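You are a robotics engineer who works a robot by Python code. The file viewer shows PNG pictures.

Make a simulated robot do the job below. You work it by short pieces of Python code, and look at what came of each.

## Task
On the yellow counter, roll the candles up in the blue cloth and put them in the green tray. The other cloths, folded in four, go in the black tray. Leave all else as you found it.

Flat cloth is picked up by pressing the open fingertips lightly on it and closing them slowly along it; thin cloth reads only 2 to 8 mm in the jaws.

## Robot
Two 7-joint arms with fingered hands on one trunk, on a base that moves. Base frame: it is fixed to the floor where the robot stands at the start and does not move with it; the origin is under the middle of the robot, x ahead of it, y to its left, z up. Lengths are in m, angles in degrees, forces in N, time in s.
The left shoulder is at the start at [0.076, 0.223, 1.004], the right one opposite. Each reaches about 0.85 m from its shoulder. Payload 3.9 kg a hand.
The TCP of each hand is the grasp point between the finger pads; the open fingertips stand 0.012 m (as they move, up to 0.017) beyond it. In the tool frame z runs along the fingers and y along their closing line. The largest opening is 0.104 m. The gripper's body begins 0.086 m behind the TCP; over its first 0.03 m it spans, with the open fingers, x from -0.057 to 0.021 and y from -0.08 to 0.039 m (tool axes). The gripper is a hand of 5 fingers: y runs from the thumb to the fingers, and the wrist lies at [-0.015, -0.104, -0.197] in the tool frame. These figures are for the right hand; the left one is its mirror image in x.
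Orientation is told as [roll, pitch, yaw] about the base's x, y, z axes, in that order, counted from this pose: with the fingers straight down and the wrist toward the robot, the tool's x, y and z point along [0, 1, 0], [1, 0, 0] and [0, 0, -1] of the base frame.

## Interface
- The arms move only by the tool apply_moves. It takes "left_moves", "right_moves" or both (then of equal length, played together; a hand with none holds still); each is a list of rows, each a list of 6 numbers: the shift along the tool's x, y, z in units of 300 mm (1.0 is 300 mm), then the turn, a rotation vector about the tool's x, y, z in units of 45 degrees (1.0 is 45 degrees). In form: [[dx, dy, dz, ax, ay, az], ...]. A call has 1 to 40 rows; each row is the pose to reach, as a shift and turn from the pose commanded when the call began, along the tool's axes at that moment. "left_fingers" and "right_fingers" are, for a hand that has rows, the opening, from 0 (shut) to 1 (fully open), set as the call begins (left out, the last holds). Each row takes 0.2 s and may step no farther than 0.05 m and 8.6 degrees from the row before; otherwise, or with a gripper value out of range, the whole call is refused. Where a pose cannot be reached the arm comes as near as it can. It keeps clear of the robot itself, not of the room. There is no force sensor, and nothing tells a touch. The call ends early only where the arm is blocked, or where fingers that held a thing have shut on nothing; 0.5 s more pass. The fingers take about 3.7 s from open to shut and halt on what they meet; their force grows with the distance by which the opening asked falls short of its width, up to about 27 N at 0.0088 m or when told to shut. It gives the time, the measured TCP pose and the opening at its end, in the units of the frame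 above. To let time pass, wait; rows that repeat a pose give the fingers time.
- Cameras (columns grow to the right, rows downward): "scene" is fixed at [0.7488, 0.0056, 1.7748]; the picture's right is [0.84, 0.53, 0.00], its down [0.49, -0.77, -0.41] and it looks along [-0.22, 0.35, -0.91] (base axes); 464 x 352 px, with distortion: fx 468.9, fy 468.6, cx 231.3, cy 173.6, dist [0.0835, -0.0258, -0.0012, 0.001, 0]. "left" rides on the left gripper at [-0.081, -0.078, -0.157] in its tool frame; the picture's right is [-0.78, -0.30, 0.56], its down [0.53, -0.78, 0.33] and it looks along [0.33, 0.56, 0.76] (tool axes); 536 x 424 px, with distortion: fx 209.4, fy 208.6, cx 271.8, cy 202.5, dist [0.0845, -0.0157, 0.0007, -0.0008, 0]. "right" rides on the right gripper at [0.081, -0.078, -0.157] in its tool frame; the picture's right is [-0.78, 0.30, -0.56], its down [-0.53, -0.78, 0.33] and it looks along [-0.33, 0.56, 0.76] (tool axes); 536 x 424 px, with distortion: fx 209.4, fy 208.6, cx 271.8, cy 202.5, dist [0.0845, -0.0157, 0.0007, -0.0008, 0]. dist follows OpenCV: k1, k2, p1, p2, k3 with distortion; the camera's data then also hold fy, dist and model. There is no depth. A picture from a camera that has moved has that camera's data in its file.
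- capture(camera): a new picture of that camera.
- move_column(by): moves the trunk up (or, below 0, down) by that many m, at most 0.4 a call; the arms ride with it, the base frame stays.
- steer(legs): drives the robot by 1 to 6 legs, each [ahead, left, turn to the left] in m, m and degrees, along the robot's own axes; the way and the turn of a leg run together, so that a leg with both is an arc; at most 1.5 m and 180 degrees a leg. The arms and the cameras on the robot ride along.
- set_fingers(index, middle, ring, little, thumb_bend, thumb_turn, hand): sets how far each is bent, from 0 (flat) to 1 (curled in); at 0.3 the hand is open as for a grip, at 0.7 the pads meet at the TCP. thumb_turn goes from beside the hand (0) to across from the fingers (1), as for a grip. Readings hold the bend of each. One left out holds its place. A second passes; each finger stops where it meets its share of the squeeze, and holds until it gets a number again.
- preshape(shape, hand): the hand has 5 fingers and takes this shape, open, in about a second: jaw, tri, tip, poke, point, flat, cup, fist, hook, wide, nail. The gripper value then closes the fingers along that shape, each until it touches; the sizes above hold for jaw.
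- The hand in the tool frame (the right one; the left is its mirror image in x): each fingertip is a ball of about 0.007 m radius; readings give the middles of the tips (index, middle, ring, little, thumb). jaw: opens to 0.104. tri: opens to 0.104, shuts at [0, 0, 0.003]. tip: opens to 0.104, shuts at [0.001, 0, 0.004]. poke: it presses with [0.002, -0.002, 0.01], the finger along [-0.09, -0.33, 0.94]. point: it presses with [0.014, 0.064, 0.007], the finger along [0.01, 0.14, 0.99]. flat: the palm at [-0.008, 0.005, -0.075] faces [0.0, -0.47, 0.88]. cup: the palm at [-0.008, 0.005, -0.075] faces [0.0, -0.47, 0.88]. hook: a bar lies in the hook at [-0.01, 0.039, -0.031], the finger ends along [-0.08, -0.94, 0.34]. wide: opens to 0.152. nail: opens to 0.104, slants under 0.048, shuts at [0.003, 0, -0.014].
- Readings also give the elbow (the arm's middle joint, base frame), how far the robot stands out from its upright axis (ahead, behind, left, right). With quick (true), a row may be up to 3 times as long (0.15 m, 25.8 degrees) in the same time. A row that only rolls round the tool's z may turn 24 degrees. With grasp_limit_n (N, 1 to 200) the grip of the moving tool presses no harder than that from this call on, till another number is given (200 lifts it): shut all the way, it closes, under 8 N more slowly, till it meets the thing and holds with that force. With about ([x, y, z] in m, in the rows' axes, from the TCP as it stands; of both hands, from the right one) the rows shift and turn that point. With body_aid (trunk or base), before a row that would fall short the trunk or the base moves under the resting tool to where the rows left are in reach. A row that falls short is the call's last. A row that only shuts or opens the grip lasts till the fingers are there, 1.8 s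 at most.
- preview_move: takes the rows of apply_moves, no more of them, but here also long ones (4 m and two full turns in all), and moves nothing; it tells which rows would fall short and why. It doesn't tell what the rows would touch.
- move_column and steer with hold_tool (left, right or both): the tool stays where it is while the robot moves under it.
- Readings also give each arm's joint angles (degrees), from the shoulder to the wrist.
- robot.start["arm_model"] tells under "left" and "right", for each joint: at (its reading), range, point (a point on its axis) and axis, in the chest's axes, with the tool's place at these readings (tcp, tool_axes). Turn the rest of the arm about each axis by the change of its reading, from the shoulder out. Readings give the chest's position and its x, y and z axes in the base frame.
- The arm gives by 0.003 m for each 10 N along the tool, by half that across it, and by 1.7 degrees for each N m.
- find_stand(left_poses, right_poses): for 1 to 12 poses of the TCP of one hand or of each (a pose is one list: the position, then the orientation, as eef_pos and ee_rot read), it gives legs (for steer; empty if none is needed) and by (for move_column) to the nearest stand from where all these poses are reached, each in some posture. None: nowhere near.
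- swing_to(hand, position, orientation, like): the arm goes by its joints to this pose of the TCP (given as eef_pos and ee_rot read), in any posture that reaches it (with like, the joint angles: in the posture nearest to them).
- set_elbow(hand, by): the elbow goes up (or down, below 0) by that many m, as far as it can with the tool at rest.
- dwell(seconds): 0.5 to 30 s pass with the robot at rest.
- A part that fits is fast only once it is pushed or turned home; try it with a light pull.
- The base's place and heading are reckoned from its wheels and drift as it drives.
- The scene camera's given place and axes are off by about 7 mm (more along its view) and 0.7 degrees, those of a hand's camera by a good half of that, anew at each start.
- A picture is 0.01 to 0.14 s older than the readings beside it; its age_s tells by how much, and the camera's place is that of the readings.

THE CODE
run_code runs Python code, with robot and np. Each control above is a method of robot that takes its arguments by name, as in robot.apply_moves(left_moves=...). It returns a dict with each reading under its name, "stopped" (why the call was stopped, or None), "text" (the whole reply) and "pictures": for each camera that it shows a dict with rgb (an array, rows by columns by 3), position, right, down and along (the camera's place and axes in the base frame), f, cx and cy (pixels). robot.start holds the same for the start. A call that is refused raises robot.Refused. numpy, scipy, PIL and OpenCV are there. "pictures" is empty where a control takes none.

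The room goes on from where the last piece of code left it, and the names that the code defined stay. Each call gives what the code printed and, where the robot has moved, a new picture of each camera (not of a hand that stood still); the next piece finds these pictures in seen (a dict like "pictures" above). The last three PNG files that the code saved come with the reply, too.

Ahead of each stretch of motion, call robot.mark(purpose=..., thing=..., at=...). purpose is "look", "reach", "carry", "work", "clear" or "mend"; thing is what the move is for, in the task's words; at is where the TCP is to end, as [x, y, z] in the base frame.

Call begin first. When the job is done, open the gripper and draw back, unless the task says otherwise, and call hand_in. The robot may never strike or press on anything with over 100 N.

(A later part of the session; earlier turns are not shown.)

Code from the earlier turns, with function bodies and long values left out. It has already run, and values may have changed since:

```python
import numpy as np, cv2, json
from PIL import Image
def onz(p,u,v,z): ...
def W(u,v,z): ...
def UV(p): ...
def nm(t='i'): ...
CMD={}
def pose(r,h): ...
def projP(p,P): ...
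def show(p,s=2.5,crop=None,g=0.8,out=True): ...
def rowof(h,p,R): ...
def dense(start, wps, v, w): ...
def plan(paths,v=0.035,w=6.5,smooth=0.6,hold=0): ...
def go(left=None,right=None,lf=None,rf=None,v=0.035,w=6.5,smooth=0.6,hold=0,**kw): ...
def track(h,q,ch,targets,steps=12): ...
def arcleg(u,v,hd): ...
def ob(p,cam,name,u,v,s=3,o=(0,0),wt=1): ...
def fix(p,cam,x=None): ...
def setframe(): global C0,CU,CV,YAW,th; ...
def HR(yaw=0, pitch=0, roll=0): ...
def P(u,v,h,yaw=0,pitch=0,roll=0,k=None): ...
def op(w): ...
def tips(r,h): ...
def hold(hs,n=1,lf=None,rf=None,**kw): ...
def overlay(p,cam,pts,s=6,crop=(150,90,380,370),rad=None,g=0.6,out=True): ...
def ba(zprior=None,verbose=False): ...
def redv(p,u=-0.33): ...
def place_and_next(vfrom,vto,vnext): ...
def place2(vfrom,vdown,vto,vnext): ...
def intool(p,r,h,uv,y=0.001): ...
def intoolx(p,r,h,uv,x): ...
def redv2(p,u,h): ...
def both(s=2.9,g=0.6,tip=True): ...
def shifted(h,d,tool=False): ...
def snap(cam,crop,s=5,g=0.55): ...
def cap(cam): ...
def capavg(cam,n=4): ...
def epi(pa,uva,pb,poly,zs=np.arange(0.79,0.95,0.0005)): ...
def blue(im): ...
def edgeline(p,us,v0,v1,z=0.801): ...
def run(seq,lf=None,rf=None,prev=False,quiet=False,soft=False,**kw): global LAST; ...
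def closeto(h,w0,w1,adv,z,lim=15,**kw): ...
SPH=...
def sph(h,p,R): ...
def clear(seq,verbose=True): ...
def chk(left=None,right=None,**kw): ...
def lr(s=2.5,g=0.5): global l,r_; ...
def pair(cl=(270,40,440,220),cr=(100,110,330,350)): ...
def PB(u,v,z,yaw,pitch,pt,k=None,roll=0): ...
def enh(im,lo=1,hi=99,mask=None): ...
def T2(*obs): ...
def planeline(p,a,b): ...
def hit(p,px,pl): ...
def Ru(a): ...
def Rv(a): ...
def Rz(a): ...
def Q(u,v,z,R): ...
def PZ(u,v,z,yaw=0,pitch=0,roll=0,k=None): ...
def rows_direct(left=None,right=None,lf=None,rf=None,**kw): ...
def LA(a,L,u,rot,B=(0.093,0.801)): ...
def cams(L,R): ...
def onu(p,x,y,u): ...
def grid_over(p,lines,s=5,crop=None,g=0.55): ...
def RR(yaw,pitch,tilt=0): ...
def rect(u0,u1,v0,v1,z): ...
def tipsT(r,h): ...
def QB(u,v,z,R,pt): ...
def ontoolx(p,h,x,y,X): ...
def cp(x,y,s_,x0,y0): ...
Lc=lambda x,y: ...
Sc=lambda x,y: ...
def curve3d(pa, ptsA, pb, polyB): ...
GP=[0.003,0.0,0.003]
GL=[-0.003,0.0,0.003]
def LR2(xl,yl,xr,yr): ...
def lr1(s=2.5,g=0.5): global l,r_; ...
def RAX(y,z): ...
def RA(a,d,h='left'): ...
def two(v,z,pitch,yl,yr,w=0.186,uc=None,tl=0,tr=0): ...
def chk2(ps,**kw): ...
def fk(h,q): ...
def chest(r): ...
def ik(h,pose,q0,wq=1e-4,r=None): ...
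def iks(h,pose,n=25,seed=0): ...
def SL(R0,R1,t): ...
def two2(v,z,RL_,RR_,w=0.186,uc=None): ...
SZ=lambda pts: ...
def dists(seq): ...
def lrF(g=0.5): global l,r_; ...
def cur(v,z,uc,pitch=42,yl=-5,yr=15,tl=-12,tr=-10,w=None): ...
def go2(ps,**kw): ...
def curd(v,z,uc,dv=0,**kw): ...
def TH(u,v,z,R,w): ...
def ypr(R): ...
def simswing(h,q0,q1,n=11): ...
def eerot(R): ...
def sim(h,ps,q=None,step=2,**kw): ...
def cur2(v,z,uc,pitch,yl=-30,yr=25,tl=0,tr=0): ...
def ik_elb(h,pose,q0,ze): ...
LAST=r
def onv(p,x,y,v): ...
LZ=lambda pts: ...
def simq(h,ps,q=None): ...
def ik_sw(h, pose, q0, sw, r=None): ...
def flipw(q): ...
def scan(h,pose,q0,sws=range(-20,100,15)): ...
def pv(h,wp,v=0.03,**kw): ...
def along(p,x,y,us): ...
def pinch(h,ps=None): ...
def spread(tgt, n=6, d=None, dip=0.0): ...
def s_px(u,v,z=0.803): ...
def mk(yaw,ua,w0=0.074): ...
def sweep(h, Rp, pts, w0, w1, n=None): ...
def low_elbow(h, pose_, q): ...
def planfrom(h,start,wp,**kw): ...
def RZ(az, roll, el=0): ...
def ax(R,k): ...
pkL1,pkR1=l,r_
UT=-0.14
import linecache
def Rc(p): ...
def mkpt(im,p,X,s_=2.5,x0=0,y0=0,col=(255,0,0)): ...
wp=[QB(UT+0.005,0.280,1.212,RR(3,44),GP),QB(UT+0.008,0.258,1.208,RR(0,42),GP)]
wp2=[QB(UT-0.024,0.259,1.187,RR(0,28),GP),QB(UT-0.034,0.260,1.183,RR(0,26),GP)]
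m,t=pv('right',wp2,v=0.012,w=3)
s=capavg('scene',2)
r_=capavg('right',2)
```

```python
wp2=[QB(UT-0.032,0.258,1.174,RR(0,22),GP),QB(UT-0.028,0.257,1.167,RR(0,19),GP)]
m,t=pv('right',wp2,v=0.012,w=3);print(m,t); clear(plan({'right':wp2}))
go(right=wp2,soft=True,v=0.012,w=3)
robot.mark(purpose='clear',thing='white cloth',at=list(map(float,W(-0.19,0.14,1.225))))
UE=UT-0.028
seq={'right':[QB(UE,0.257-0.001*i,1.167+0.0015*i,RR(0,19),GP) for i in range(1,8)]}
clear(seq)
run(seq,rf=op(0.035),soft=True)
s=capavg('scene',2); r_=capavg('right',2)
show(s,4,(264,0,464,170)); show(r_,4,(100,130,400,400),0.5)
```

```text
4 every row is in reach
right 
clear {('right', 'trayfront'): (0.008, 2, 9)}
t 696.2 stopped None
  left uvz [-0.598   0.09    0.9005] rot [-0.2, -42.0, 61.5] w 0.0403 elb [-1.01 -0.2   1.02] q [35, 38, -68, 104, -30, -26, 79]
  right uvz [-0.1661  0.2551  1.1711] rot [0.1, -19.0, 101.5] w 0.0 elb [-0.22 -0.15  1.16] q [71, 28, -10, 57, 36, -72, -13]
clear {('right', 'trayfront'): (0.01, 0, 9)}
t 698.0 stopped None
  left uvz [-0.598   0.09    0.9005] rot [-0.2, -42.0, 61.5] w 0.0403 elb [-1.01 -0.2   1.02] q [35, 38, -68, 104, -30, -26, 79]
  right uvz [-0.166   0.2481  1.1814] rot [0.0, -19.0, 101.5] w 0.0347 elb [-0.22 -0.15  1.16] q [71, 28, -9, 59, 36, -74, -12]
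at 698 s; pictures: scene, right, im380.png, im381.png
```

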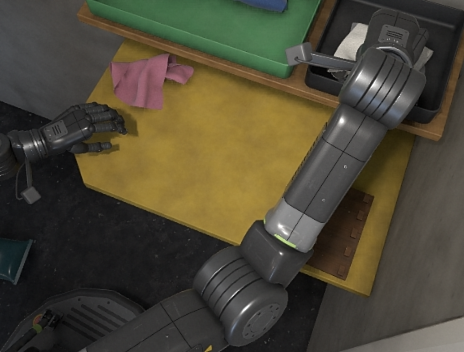

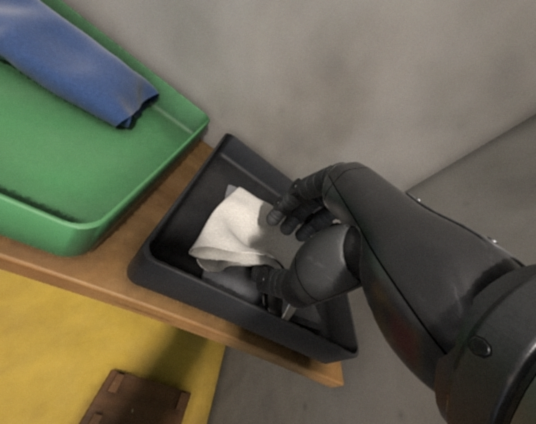

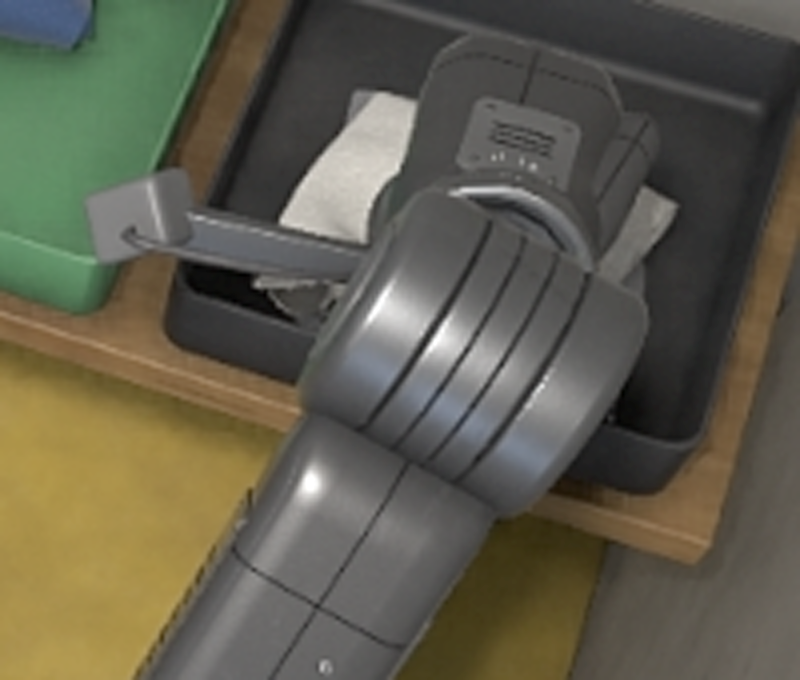

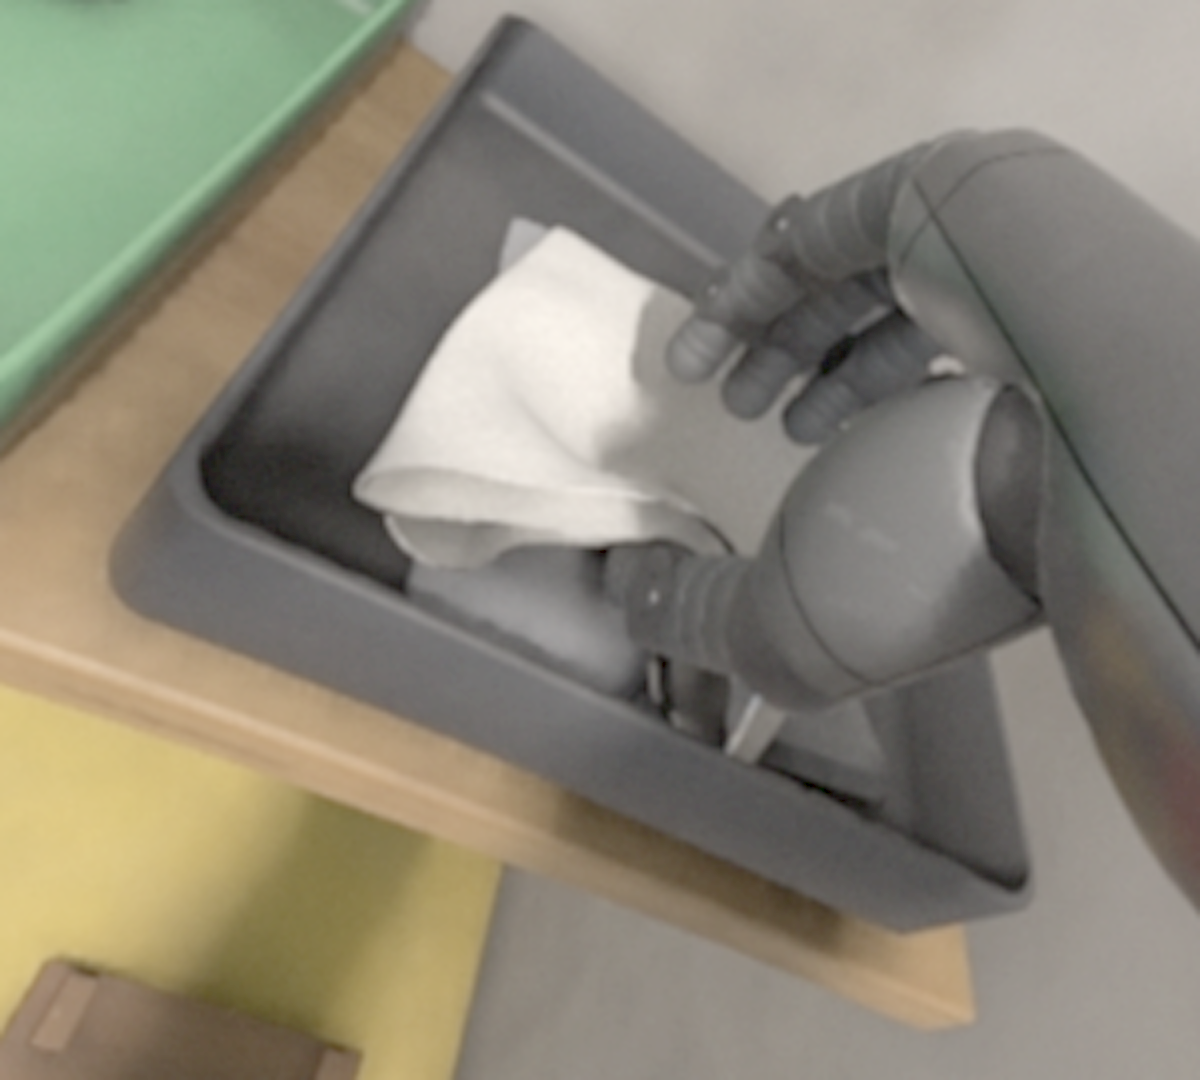

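```python
wp2=[QB(UE,0.238,1.187,RR(0,18),GP),QB(UE,0.220,1.203,RR(0,19),GP),QB(UE-0.005,0.185,1.222,RR(0,23),GP),QB(UE-0.02,0.135,1.22,RR(0,30),GP)]
m,t=pv('right',wp2,v=0.018,w=4);print(m,t); clear(plan({'right':wp2}))
go(right=wp2,soft=True,v=0.018,w=4)
s=capavg('scene',2); r_=capavg('right',2)
show(s,4,(264,0,464,170)); show(r_,4,(100,80,400,350),0.6)
```

```text
9 every row is in reach
right 
clear {('right', 'trayfront'): (0.032, 0, 9)}
t 700.4 stopped None
  left uvz [-0.5979  0.0901  0.9005] rot [-0.2, -42.0, 61.5] w 0.0403 elb [-1.01 -0.2   1.02] q [35, 38, -68, 104, -30, -26, 79]
  right uvz [-0.1862  0.1331  1.2239] rot [0.2, -29.9, 101.1] w 0.0347 elb [-0.18 -0.22  1.09] q [52, 36, 3, 99, 41, -83, 0]
at 700 s; pictures: scene, right, im382.png, im383.png
```

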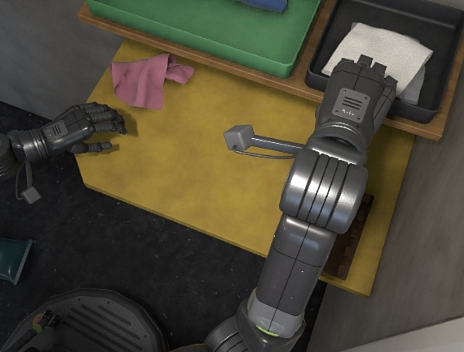

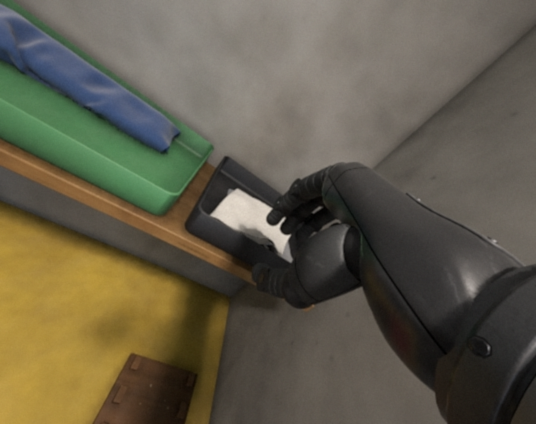

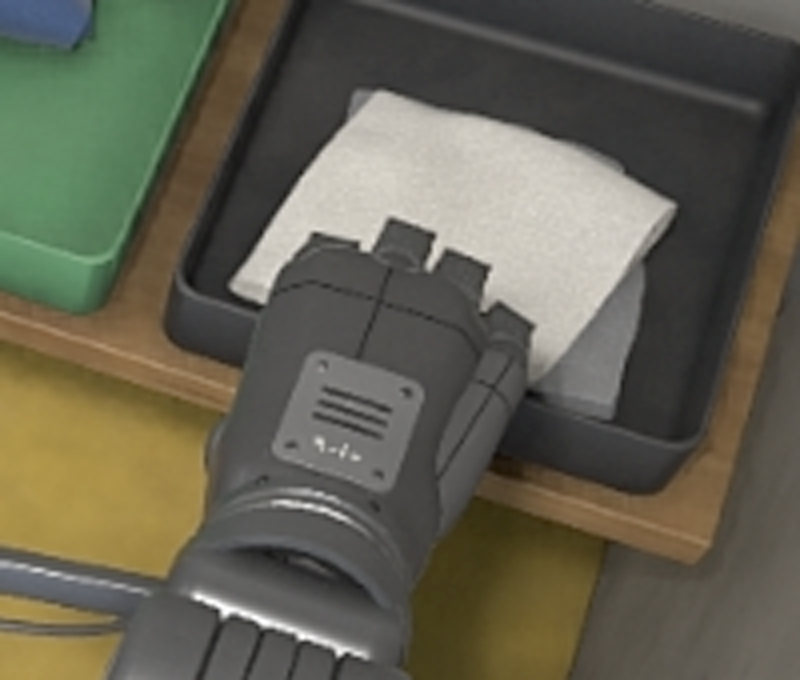

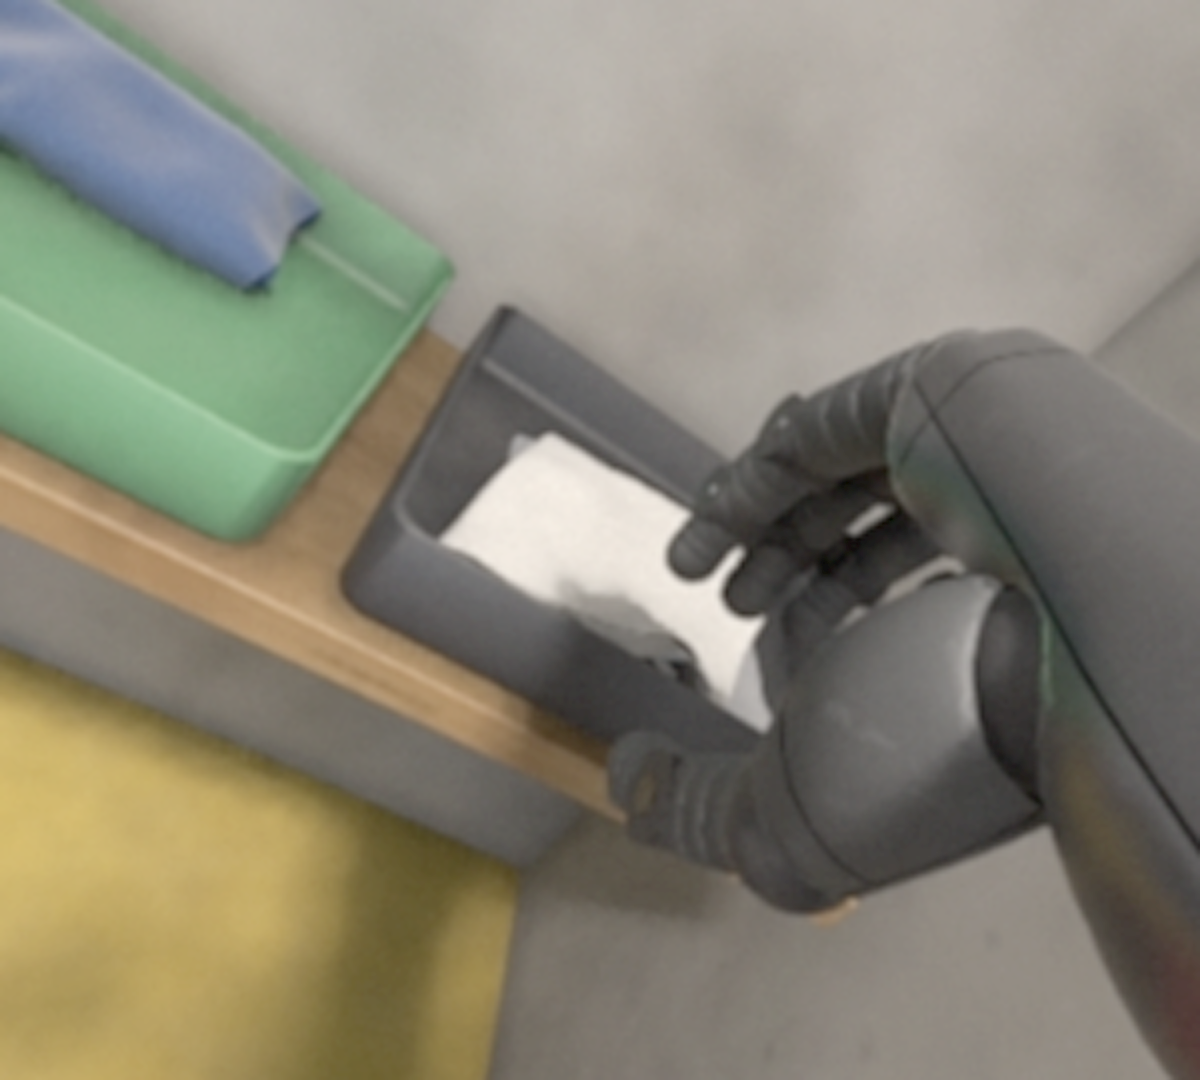

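```python
s=capavg('scene',8); l=capavg('left',4)
show(s,10,(100,35,205,120),0.7)
show(pkR1,7,(20,160,180,265),0.6)
show(l,6,(180,215,300,345),0.6)
```

```text
at 700 s; pictures: im384.png, im385.png, im386.png
```

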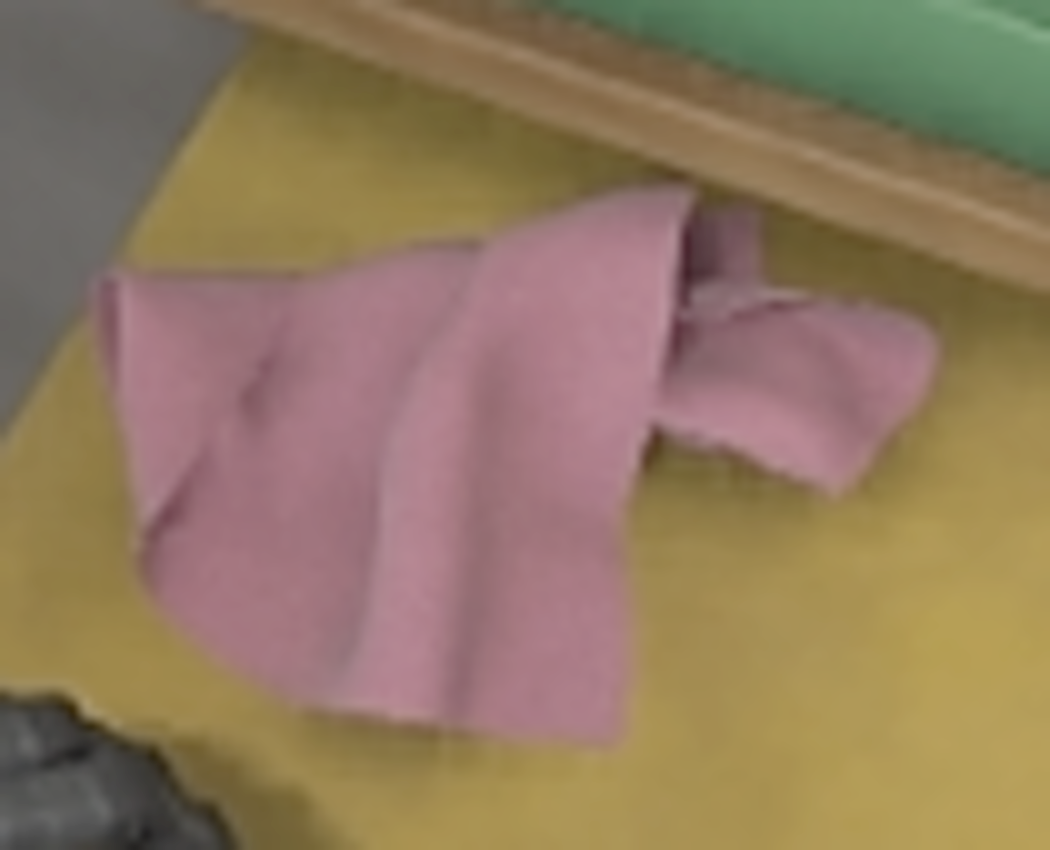

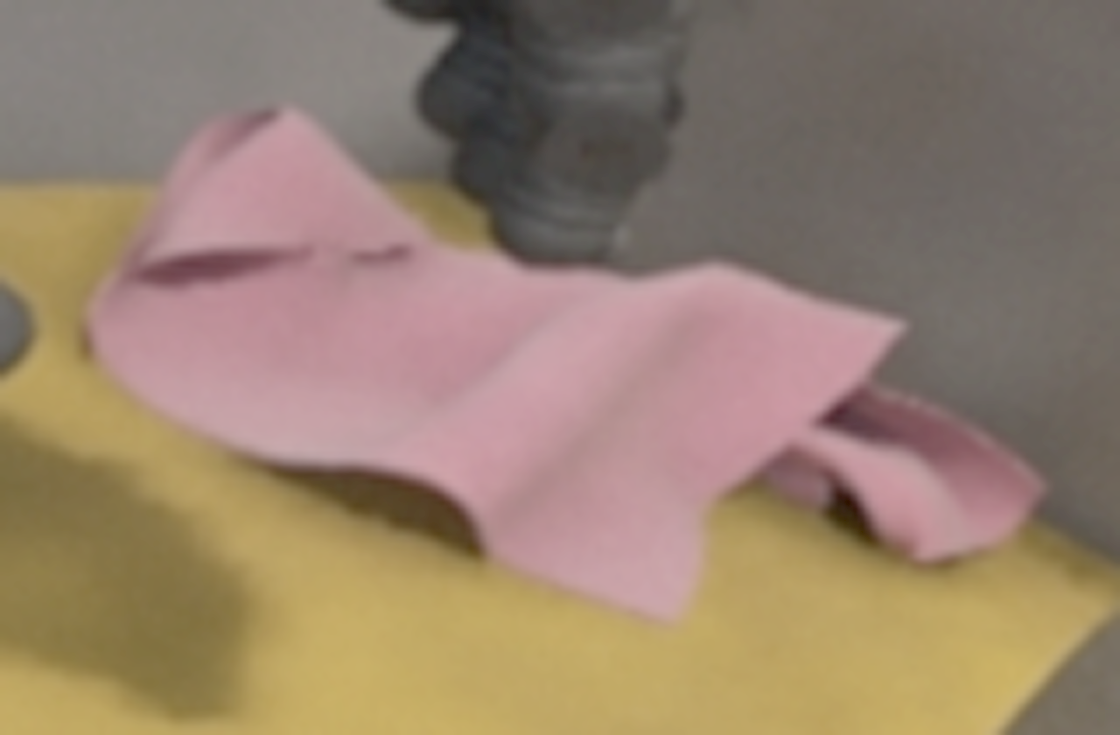

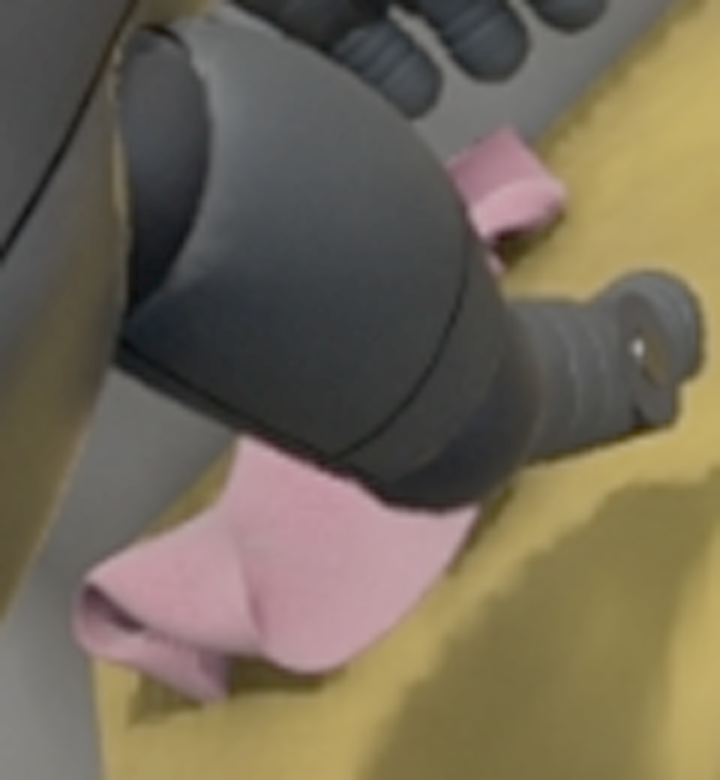

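```python
pkS=s
def SR(xs,ys,xr,yr): return T2((pkS,*cp(xs,ys,10,100,35)),(pkR1,*cp(xr,yr,7,20,160)))
for n_,a in dict(A=(620,745,678,622),archR=(450,728,490,555),archtop=(390,715,400,472),archL=(290,700,250,455),B=(695,190,905,322),mid=(635,500,708,515),C=(265,375,330,248),Lend=(115,270,285,105),D1=(835,495,925,560),D2=(935,340,1045,490),hemL=(145,570,92,325)).items(): print(n_,SR(*a))
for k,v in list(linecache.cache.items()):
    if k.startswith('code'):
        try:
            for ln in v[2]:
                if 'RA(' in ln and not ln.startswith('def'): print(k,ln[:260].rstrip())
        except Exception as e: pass
```

```text
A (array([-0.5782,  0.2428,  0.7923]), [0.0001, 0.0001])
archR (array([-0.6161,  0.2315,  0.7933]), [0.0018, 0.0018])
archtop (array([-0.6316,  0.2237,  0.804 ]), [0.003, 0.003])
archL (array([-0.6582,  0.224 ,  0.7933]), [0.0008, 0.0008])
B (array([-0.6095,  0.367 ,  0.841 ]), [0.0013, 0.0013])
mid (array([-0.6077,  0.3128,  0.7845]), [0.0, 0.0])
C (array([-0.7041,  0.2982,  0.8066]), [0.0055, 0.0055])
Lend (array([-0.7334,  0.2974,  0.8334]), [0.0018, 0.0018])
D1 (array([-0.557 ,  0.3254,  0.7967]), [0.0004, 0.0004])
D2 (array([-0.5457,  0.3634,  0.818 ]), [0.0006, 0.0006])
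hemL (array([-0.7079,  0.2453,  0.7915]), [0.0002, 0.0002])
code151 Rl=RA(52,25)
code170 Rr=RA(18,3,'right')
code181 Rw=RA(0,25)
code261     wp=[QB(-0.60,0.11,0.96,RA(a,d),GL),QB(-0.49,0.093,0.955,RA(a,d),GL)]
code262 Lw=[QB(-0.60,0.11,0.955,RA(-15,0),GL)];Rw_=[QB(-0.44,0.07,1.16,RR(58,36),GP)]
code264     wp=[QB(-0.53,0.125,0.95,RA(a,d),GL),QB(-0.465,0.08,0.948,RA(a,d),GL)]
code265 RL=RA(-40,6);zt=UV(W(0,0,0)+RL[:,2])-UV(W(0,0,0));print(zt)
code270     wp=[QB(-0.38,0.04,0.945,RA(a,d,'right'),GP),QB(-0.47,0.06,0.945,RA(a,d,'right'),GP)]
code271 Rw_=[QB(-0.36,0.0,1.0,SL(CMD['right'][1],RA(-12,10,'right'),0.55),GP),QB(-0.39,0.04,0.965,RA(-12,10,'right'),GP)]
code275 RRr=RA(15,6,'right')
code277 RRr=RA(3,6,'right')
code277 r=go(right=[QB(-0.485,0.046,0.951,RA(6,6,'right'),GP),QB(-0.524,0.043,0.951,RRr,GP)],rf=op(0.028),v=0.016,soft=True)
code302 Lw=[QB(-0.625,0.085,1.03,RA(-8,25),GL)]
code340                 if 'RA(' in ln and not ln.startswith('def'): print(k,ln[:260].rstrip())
at 700 s; pictures: none, as the robot has not moved
```

```python
for yaw in (5,15,25):
  for pit in (48,54):
    Rp=RR(yaw,pit)
    wp=[QB(-0.27,0.07,1.12,RR(3,40),GP),QB(-0.42,0.09,0.96,RR(yaw,48),GP),TH(-0.60,0.16,0.83,Rp,0.04),TH(-0.632,0.205,0.809,Rp,0.04),TH(-0.636,0.245,0.809,Rp,0.04),TH(-0.60,0.256,0.812,Rp,0.04)]
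    print(yaw,pit,pv('right',wp,v=0.03))
print(LAST['right_eef_pos'], [k for k in LAST.keys()])
```

```text
5 48 (26, 'right hand would fall short: row 23, 24, 25, 26 (row 23: the arm would meet the other arm; short by 0.027 m and 0.0 degrees; the last pose is in reach with the trunk moved by -0.1 m; with body_aid the robot looks for a place from ')
5 54 (26, 'right hand would fall short: row 23, 24, 25, 26 (row 23: the arm would meet the other arm; short by 0.017 m and 0.0 degrees; the last pose is in reach with the trunk moved by -0.15 m; with body_aid the robot looks for a place from')
15 48 (26, 'right hand would fall short: row 23, 24, 25, 26 (row 23: the arm would meet the other arm; short by 0.005 m and 0.0 degrees; the last pose is in reach with the trunk moved by -0.1 m; with body_aid the robot looks for a place from ')
15 54 (26, 'right hand would fall short: row 24 (row 24: the arm would meet the other arm; short by 0.023 m and 0.0 degrees; another posture of the arm reaches the last pose; with body_aid the robot looks for a place from which the rows are i')
25 48 (26, 'right hand would fall short: row 24 (row 24: the arm would meet the other arm; short by 0.009 m and 0.0 degrees; another posture of the arm reaches the last pose; with body_aid the robot looks for a place from which the rows are i')
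25 54 (26, 'every row is in reach\nright ')
[0.6626, 0.3917, 1.2239] ['stopped', 'text', 'time', 'left_eef_pos', 'left_ee_rot', 'left_gripper_width', 'left_shape', 'left_bend', 'left_fingertips', 'left_joint angles', 'left_elbow', 'right_eef_pos', 'right_ee_rot', 'right_gripper_width', 'right_shape', 'right_bend', 'right_fingertips', 'right_joint angles', 'right_elbow', "right joints allow a turn about the tool's z of", 'trunk travel left (down, up)', 'robot x, y, heading', 'stands out', 'chest position', 'chest axes', 'pictures']
at 700 s; pictures: scene
```

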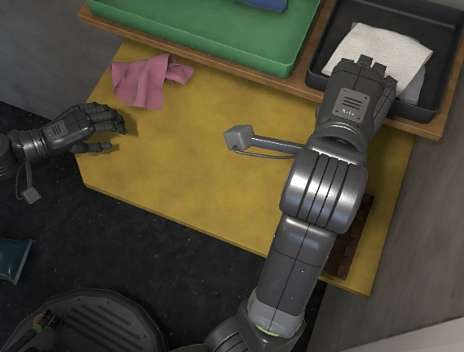

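```python
def campose(h,ps):
    p0=l if h=='left' else r_
    pp,RR0=pose(LAST,h)
    q=dict(p0);D=ps[1]@RR0.T
    q['position']=ps[0]+D@(np.array(p0['position'])-pp)
    for k in('right','down','along'): q[k]=D@np.array(p0[k])
    return q
tg=np.array([W(-0.632,0.224,0.81),W(-0.578,0.243,0.80)])
for pos in [(-0.74,0.05,0.98),(-0.75,0.10,0.97),(-0.76,0.15,0.96)]:
  for a,d in [(10,15),(30,25),(45,25),(50,15)]:
    ps=QB(*pos,RA(a,d),GL);sq=plan({'left':[ps]})['left'];o=simq('left',sq)
    u_,v_=projP(campose('left',ps),tg)
    print(pos,a,d,np.round(o[-1][0]).astype(int).tolist(),round(max(x[1] for x in o),4),np.round(u_),np.round(v_))
```

```text
(-0.74, 0.05, 0.98) 10 15 [10, 61, -37, 115, 7, -5, 127] 0.0 [253. 269.] [222. 224.]
(-0.74, 0.05, 0.98) 30 25 [4, 51, -31, 129, -6, -43, 129] 0.0 [295. 313.] [239. 245.]
(-0.74, 0.05, 0.98) 45 25 [-1, 34, -28, 132, -20, -60, 125] 0.0 [311. 330.] [260. 271.]
(-0.74, 0.05, 0.98) 50 15 [-10, 22, -22, 129, -34, -47, 129] 0.0 [294. 312.] [277. 291.]
(-0.75, 0.1, 0.97) 10 15 [24, 60, -49, 104, 12, 1, 126] 0.0 [263. 278.] [241. 241.]
(-0.75, 0.1, 0.97) 30 25 [12, 50, -34, 119, 0, -37, 126] 0.0 [300. 320.] [258. 263.]
(-0.75, 0.1, 0.97) 45 25 [6, 34, -27, 123, -15, -55, 125] 0.0 [312. 334.] [281. 292.]
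(-0.75, 0.1, 0.97) 50 15 [-3, 22, -20, 120, -29, -44, 128] 0.0 [294. 314.] [297. 313.]
(-0.76, 0.15, 0.96) 10 15 [38, 57, -61, 91, 14, 7, 128] 0.0 [274. 290.] [262. 260.]
(-0.76, 0.15, 0.96) 30 25 [20, 48, -38, 108, 5, -32, 123] 0.0 [306. 328.] [282. 286.]
(-0.76, 0.15, 0.96) 45 25 [12, 34, -28, 113, -11, -49, 123] 0.0 [314. 339.] [307. 319.]
(-0.76, 0.15, 0.96) 50 15 [4, 21, -18, 110, -25, -39, 127] 0.0 [294. 317.] [324. 341.]
at 700 s; pictures: none, as the robot has not moved
```

```python
RpK=RR(22,54)
Lw=[QB(-0.68,0.09,0.95,SL(CMD['left'][1],RA(40,25),0.5),GL),QB(-0.74,0.095,0.97,RA(40,25),GL),QB(-0.75,0.10,0.975,RA(40,25),GL)]
Rw=[QB(-0.27,0.07,1.12,RR(5,40),GP),QB(-0.44,0.09,0.95,RR(18,50),GP),TH(-0.612,0.175,0.828,RpK,0.04)]
chk(Lw,Rw,v=0.035)
sq=plan({'left':Lw,'right':Rw})
for (q,e,el) in simq('right',sq['right'][::2]): print(np.round(q).astype(int).tolist(),np.round(e,4),np.round(el,2))
```

```text
clear {('right', 'counter'): (0.017, 21, 0)}
23 rows every row is in reach
left 
[49, 36, 4, 101, 41, -82, 0] 0.0 [-0.19 -0.23  1.08]
[40, 34, 7, 109, 41, -79, 1] 0.0 [-0.2  -0.25  1.04]
[31, 31, 11, 117, 40, -75, 1] 0.0 [-0.21 -0.28  1.01]
[21, 28, 13, 123, 39, -69, -1] 0.0 [-0.23 -0.31  0.98]
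[13, 22, 10, 125, 36, -60, -4] 0.0 [-0.26 -0.35  0.95]
[7, 18, 5, 123, 35, -48, -10] 0.0 [-0.29 -0.37  0.93]
[3, 15, -2, 117, 36, -35, -16] 0.0 [-0.31 -0.4   0.92]
[2, 14, -10, 109, 37, -23, -21] 0.0 [-0.32 -0.4   0.92]
[7, 9, -17, 99, 36, -15, -25] 0.0 [-0.35 -0.37  0.92]
[12, 5, -24, 86, 36, -6, -26] 0.0 [-0.37 -0.34  0.92]
[20, 1, -32, 70, 36, 5, -25] 0.0 [-0.39 -0.3   0.93]
at 700 s; pictures: scene
```

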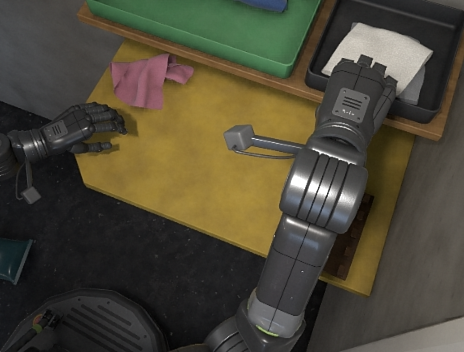

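```python
print(SPH.round(3))
RpK=RR(22,49)
Rw=[QB(-0.27,0.07,1.12,RR(5,40),GP),QB(-0.44,0.09,0.95,RR(18,48),GP),TH(-0.612,0.178,0.824,RpK,0.04)]
fin=[TH(-0.630,0.208,0.809,RpK,0.04),TH(-0.636,0.245,0.809,RpK,0.04),TH(-0.60,0.256,0.812,RpK,0.04)]
chk(Lw,Rw,v=0.035)
for (q,e,el) in simq('right',plan({'right':Rw+fin})['right'])[-7:]: print(np.round(q).astype(int).tolist(),np.round(e,4),np.round(el,2))
clear(plan({'left':Lw,'right':Rw+fin}))
robot.mark(purpose='reach',thing='pink cloth',at=list(map(float,W(-0.60,0.265,0.825))))
go(Lw,Rw,rf=op(0.04),v=0.035)
lr()
s=capavg('scene',2); show(s,2.5)
```

```text
[[-0.015 -0.104 -0.197  0.068]
 [-0.015 -0.07  -0.15   0.042]
 [-0.017 -0.03  -0.11   0.042]
 [-0.003  0.012 -0.075  0.027]
 [-0.035  0.012 -0.075  0.027]
 [ 0.086 -0.086 -0.168  0.027]
 [ 0.04  -0.085 -0.165  0.015]
 [ 0.005  0.028 -0.03   0.014]
 [-0.04   0.028 -0.035  0.014]
 [ 0.    -0.035 -0.04   0.018]]
clear {('right', 'counter'): (0.029, 21, 9)}
23 rows every row is in reach
left 
[14, 1, -22, 83, 33, -11, -27] 0.0 [-0.39 -0.33  0.92]
[17, -1, -25, 75, 33, -6, -27] 0.0 [-0.4  -0.31  0.93]
[22, -3, -29, 66, 34, 0, -26] 0.0 [-0.41 -0.28  0.94]
[29, -4, -34, 54, 35, 6, -23] 0.0 [-0.42 -0.25  0.96]
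[38, -6, -41, 40, 36, 13, -15] 0.0 [-0.42 -0.21  0.99]
[43, -5, -47, 32, 36, 16, -7] 0.0 [-0.42 -0.19  1.01]
[44, -4, -49, 31, 35, 17, -3] 0.0 [-0.41 -0.18  1.01]
clear {('right', 'counter'): (0.015, 20, 9)}
t 705.4 stopped None
  left uvz [-0.7533  0.0972  0.9736] rot [-65.1, 0.2, 141.5] w 0.0403 elb [-1.04 -0.31  0.98] q [8, 40, -30, 123, -10, -51, 126]
  right uvz [-0.6217  0.1911  0.8509] rot [0.0, -48.7, 123.2] w 0.0387 elb [-0.42 -0.29  0.94] q [21, -4, -27, 67, 28, -2, -22]
at 705 s; pictures: scene, right, left, i387.png, im388.png
```

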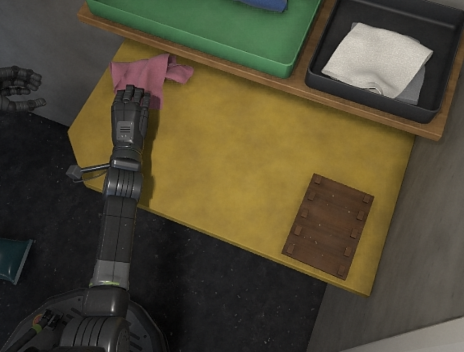

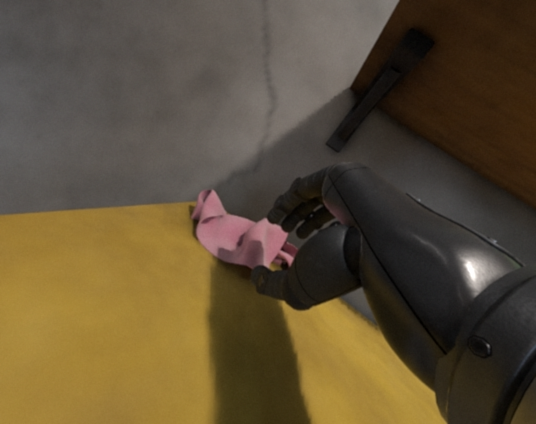

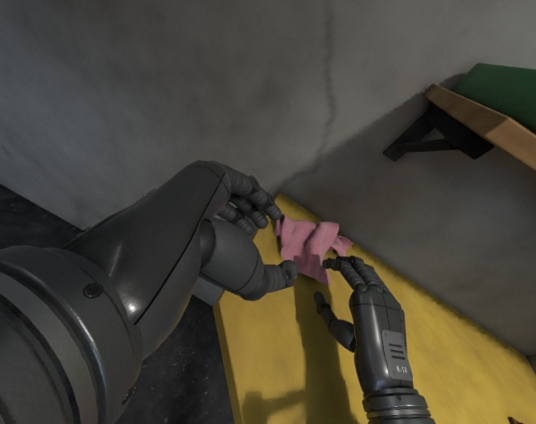

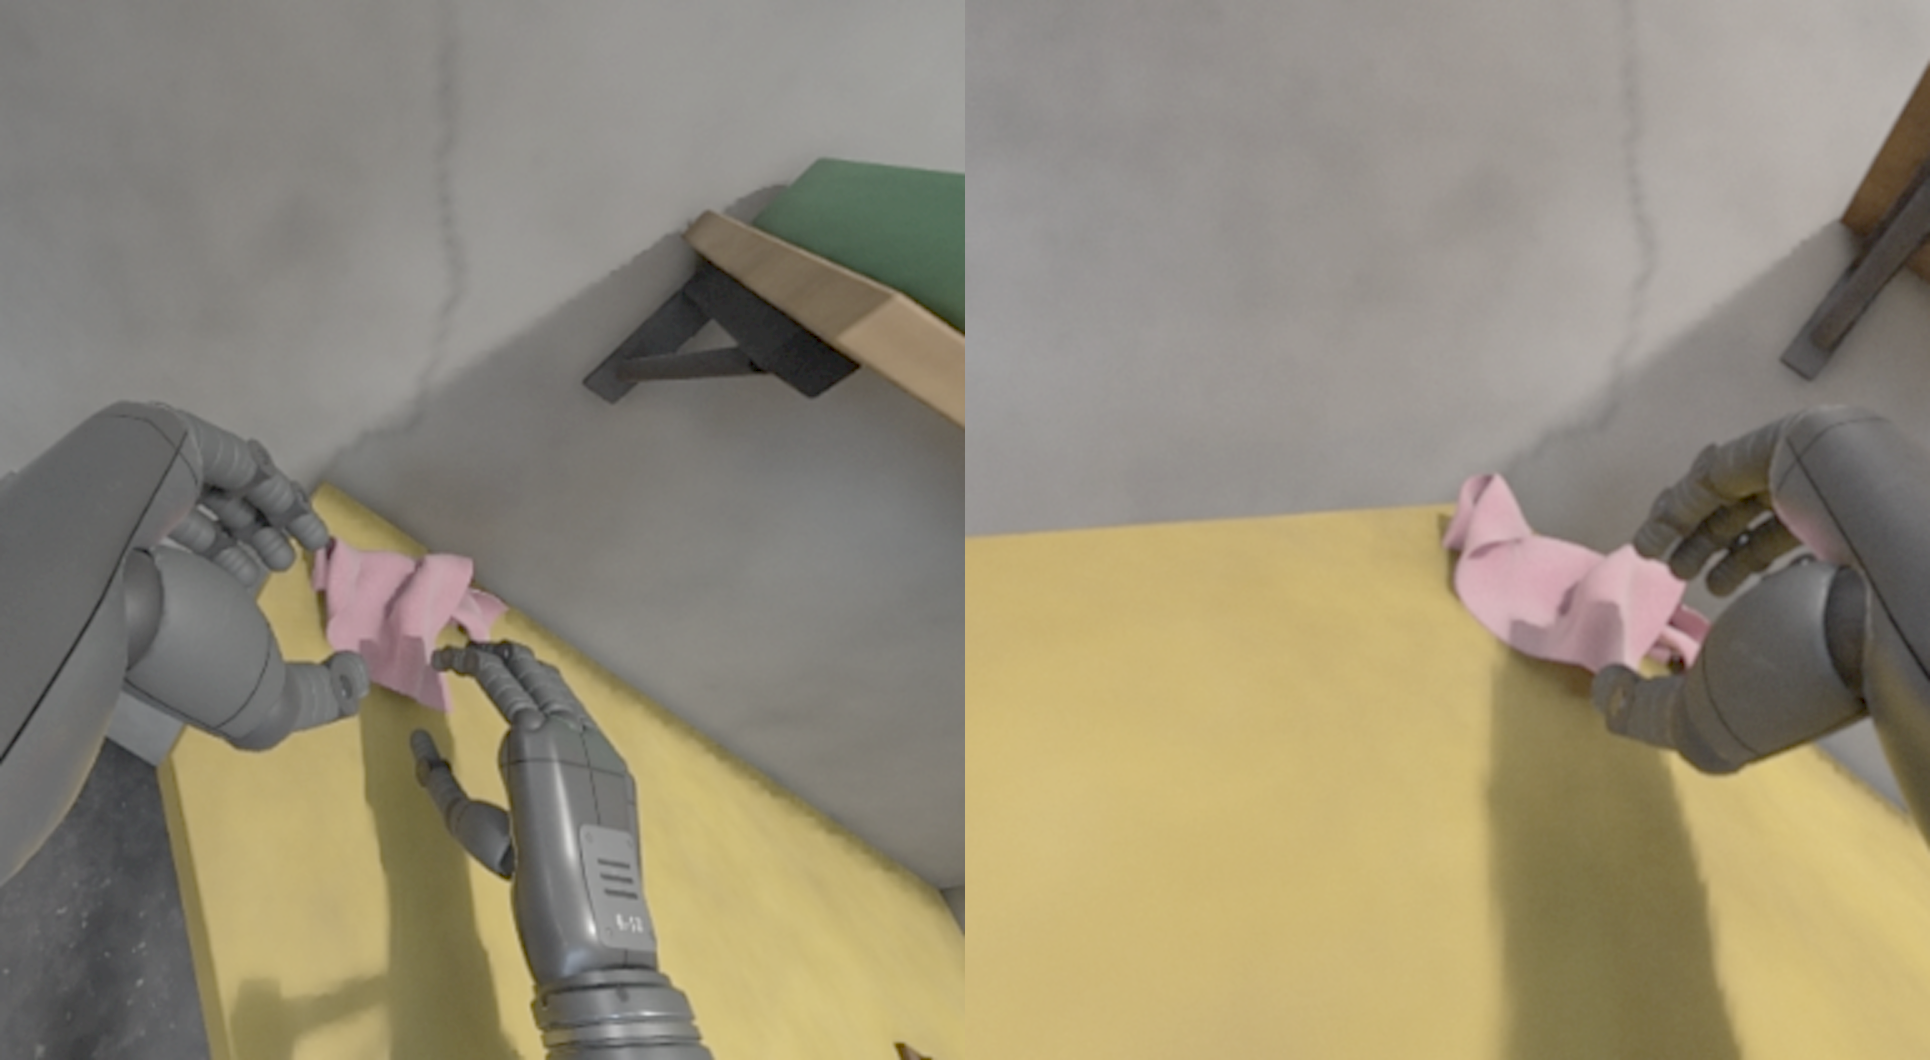

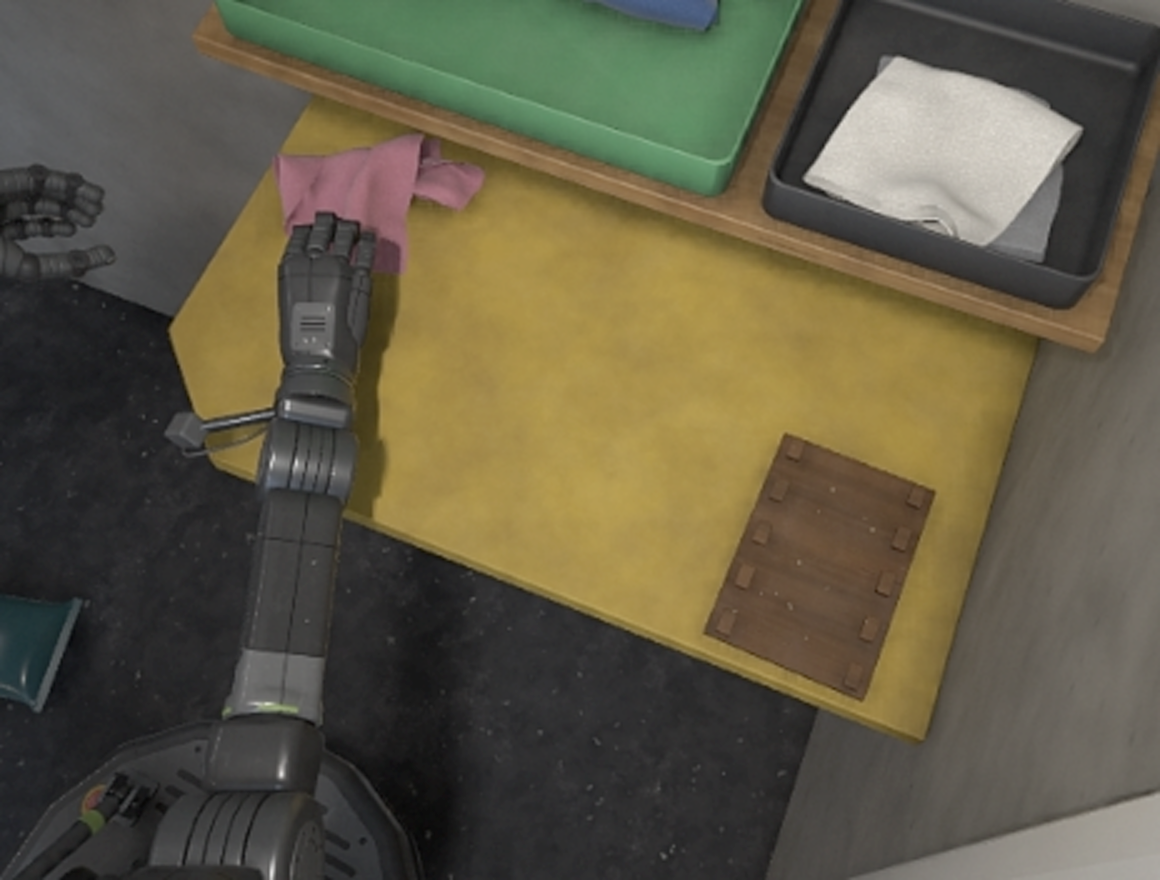

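```python
l=capavg('left',6); r_=capavg('right',6)
a=show(l,9,(265,205,365,305),0.6,False); b=show(r_,9,(195,195,295,295),0.6,False)
Image.fromarray(np.hstack([a,b])).save(nm())
print(tips(LAST,'right'))
```

```text
[[0.2076 0.3765 0.8682]
 [0.2217 0.3858 0.8679]
 [0.2377 0.3926 0.8716]
 [0.2543 0.3949 0.8811]
 [0.2326 0.3486 0.8286]]
at 705 s; pictures: i389.png
```

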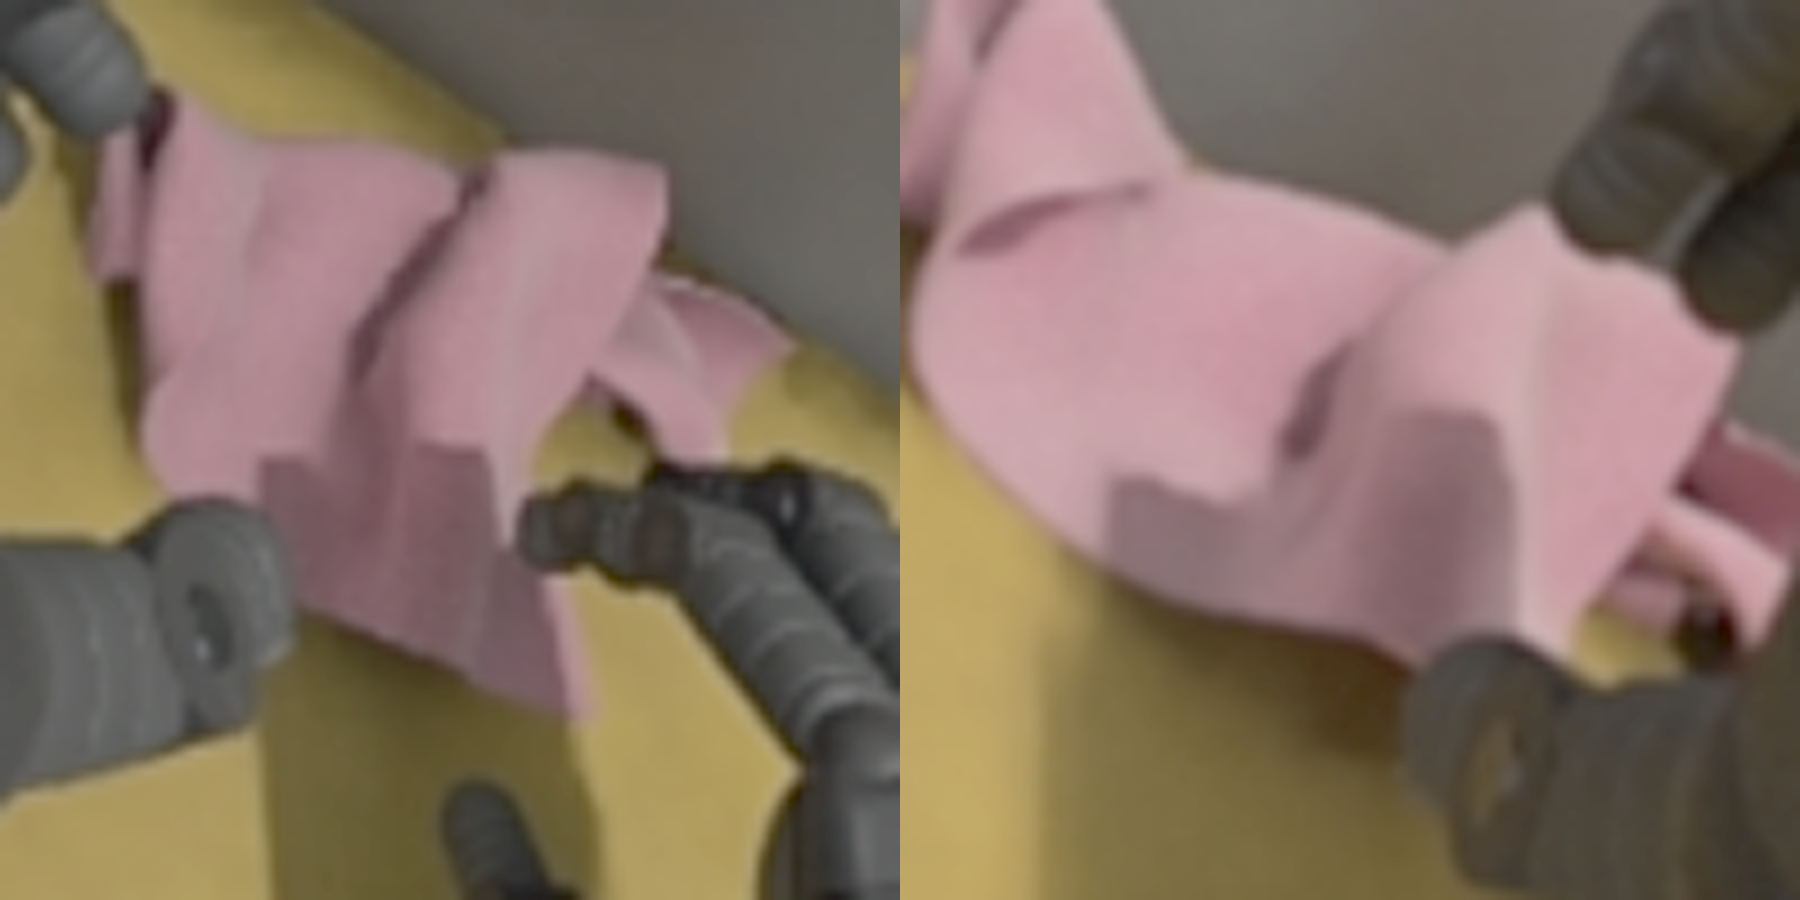

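```python
cl=lambda x,y:cp(x,y,9,265,205); cr=lambda x,y:cp(x-900,y,9,195,195); cs=lambda x,y:cp(x,y,10,100,35)
print('A',T2((l,*cl(597,727)),(pkS,*cs(620,745)),(pkR1,*cp(678,622,7,20,160))), UV(onz(l,*cl(597,727),0.801)).round(3))
print('thumb',T2((l,*cl(480,820)),(r_,*cr(1460,700))), UV(np.array(LAST['right_fingertips'])[4]) if np.abs(np.array(LAST['right_fingertips'])[4][2])>0.5 else '', UV(tips(LAST,'right')[4]))
polyS=[cs(*p) for p in [(145,570),(200,640),(290,700),(350,712),(390,716),(450,728),(620,745)]]
polyR1=[cp(*p,7,20,160) for p in [(92,325),(150,405),(250,455),(330,465),(400,472),(460,505),(490,555),(678,622)]]
pr=[cr(*p) for p in [(1110,580),(1200,615),(1300,630),(1370,645),(1420,670)]]
print('r vs S');_=curve3d(r_,pr,pkS,polyS)
pl=[cl(*p) for p in [(310,610),(360,625),(410,645),(450,670),(480,687),(540,708)]]
print('l vs R1');_=curve3d(l,pl,pkR1,polyR1)
print('l vs S');_=curve3d(l,pl,pkS,polyS)
```

```text
A (array([-0.5747,  0.2384,  0.7996]), [0.0042, 0.0009, 0.0046]) [-0.571  0.242  0.801]
thumb (array([-0.616 ,  0.1827,  0.8254]), [0.0038, 0.0038])  [-0.6161  0.1763  0.8286]
r vs S
[217.8 258.9] (array([-0.657 ,  0.2253,  0.7916]), 0.0001)
[227.8 262.8] (array([-0.6457,  0.2252,  0.7948]), 0.0001)
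[238.9 264.5] (array([-0.635 ,  0.2236,  0.8014]), 0.0)
[246.7 266.2] (array([-0.6272,  0.2234,  0.8051]), 0.0001)
[252.3 268.9] (array([-0.6207,  0.2237,  0.8063]), 0.0001)
l vs R1
[298.9 272.3] (array([-0.6432,  0.2255,  0.7998]), 0.0)
[304.5 273.9] (array([-0.6323,  0.2277,  0.8021]), 0.0)
[310.1 276.2] (array([-0.612 ,  0.2431,  0.7874]), 0.0)
[314.5 278.9] (array([-0.6025,  0.2416,  0.7896]), 0.0001)
[317.8 280.8] (array([-0.5949,  0.2417,  0.7905]), 0.0)
[324.5 283.2] (array([-0.5791,  0.2464,  0.7904]), 0.0)
l vs S
[298.9 272.3] (array([-0.649 ,  0.215 ,  0.8125]), 0.0)
[304.5 273.9] (array([-0.6434,  0.2091,  0.8244]), 0.0001)
[310.1 276.2] (array([-0.635 ,  0.2069,  0.8302]), 0.0)
[314.5 278.9] (array([-0.6191,  0.2169,  0.8188]), 0.0)
[317.8 280.8] (array([-0.6105,  0.2194,  0.8167]), 0.0)
[324.5 283.2] (array([-0.6014,  0.2165,  0.8249]), 0.0)
at 705 s; pictures: none, as the robot has not moved
```

```python
wp=[TH(-0.617,0.196,0.808,RpK,0.04),TH(-0.620,0.208,0.8065,RpK,0.04),TH(-0.622,0.222,0.8065,RpK,0.04)]
print(pv('right',wp,v=0.012))
r=go(right=wp,v=0.012)
print(UV(tips(r,'right')[4]))
def zz(nl=3):
    global l,r_
    l=capavg('left',nl); r_=capavg('right',nl)
    a=show(l,9,(265,205,365,305),0.6,False); b=show(r_,9,(205,205,305,305),0.6,False)
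    Image.fromarray(np.hstack([a,b])).save(nm())
zz()
```

```text
(6, 'every row is in reach\nright ')
t 707.9 stopped None
  left uvz [-0.7533  0.0975  0.9733] rot [-65.1, 0.2, 141.5] w 0.0403 elb [-1.04 -0.31  0.98] q [8, 40, -30, 123, -10, -51, 126]
  right uvz [-0.6297  0.2361  0.8312] rot [0.0, -48.7, 123.1] w 0.0387 elb [-0.42 -0.23  0.97] q [33, -5, -36, 47, 31, 9, -16]
[-0.6242  0.2212  0.8089]
at 708 s; pictures: scene, right, i390.png
```

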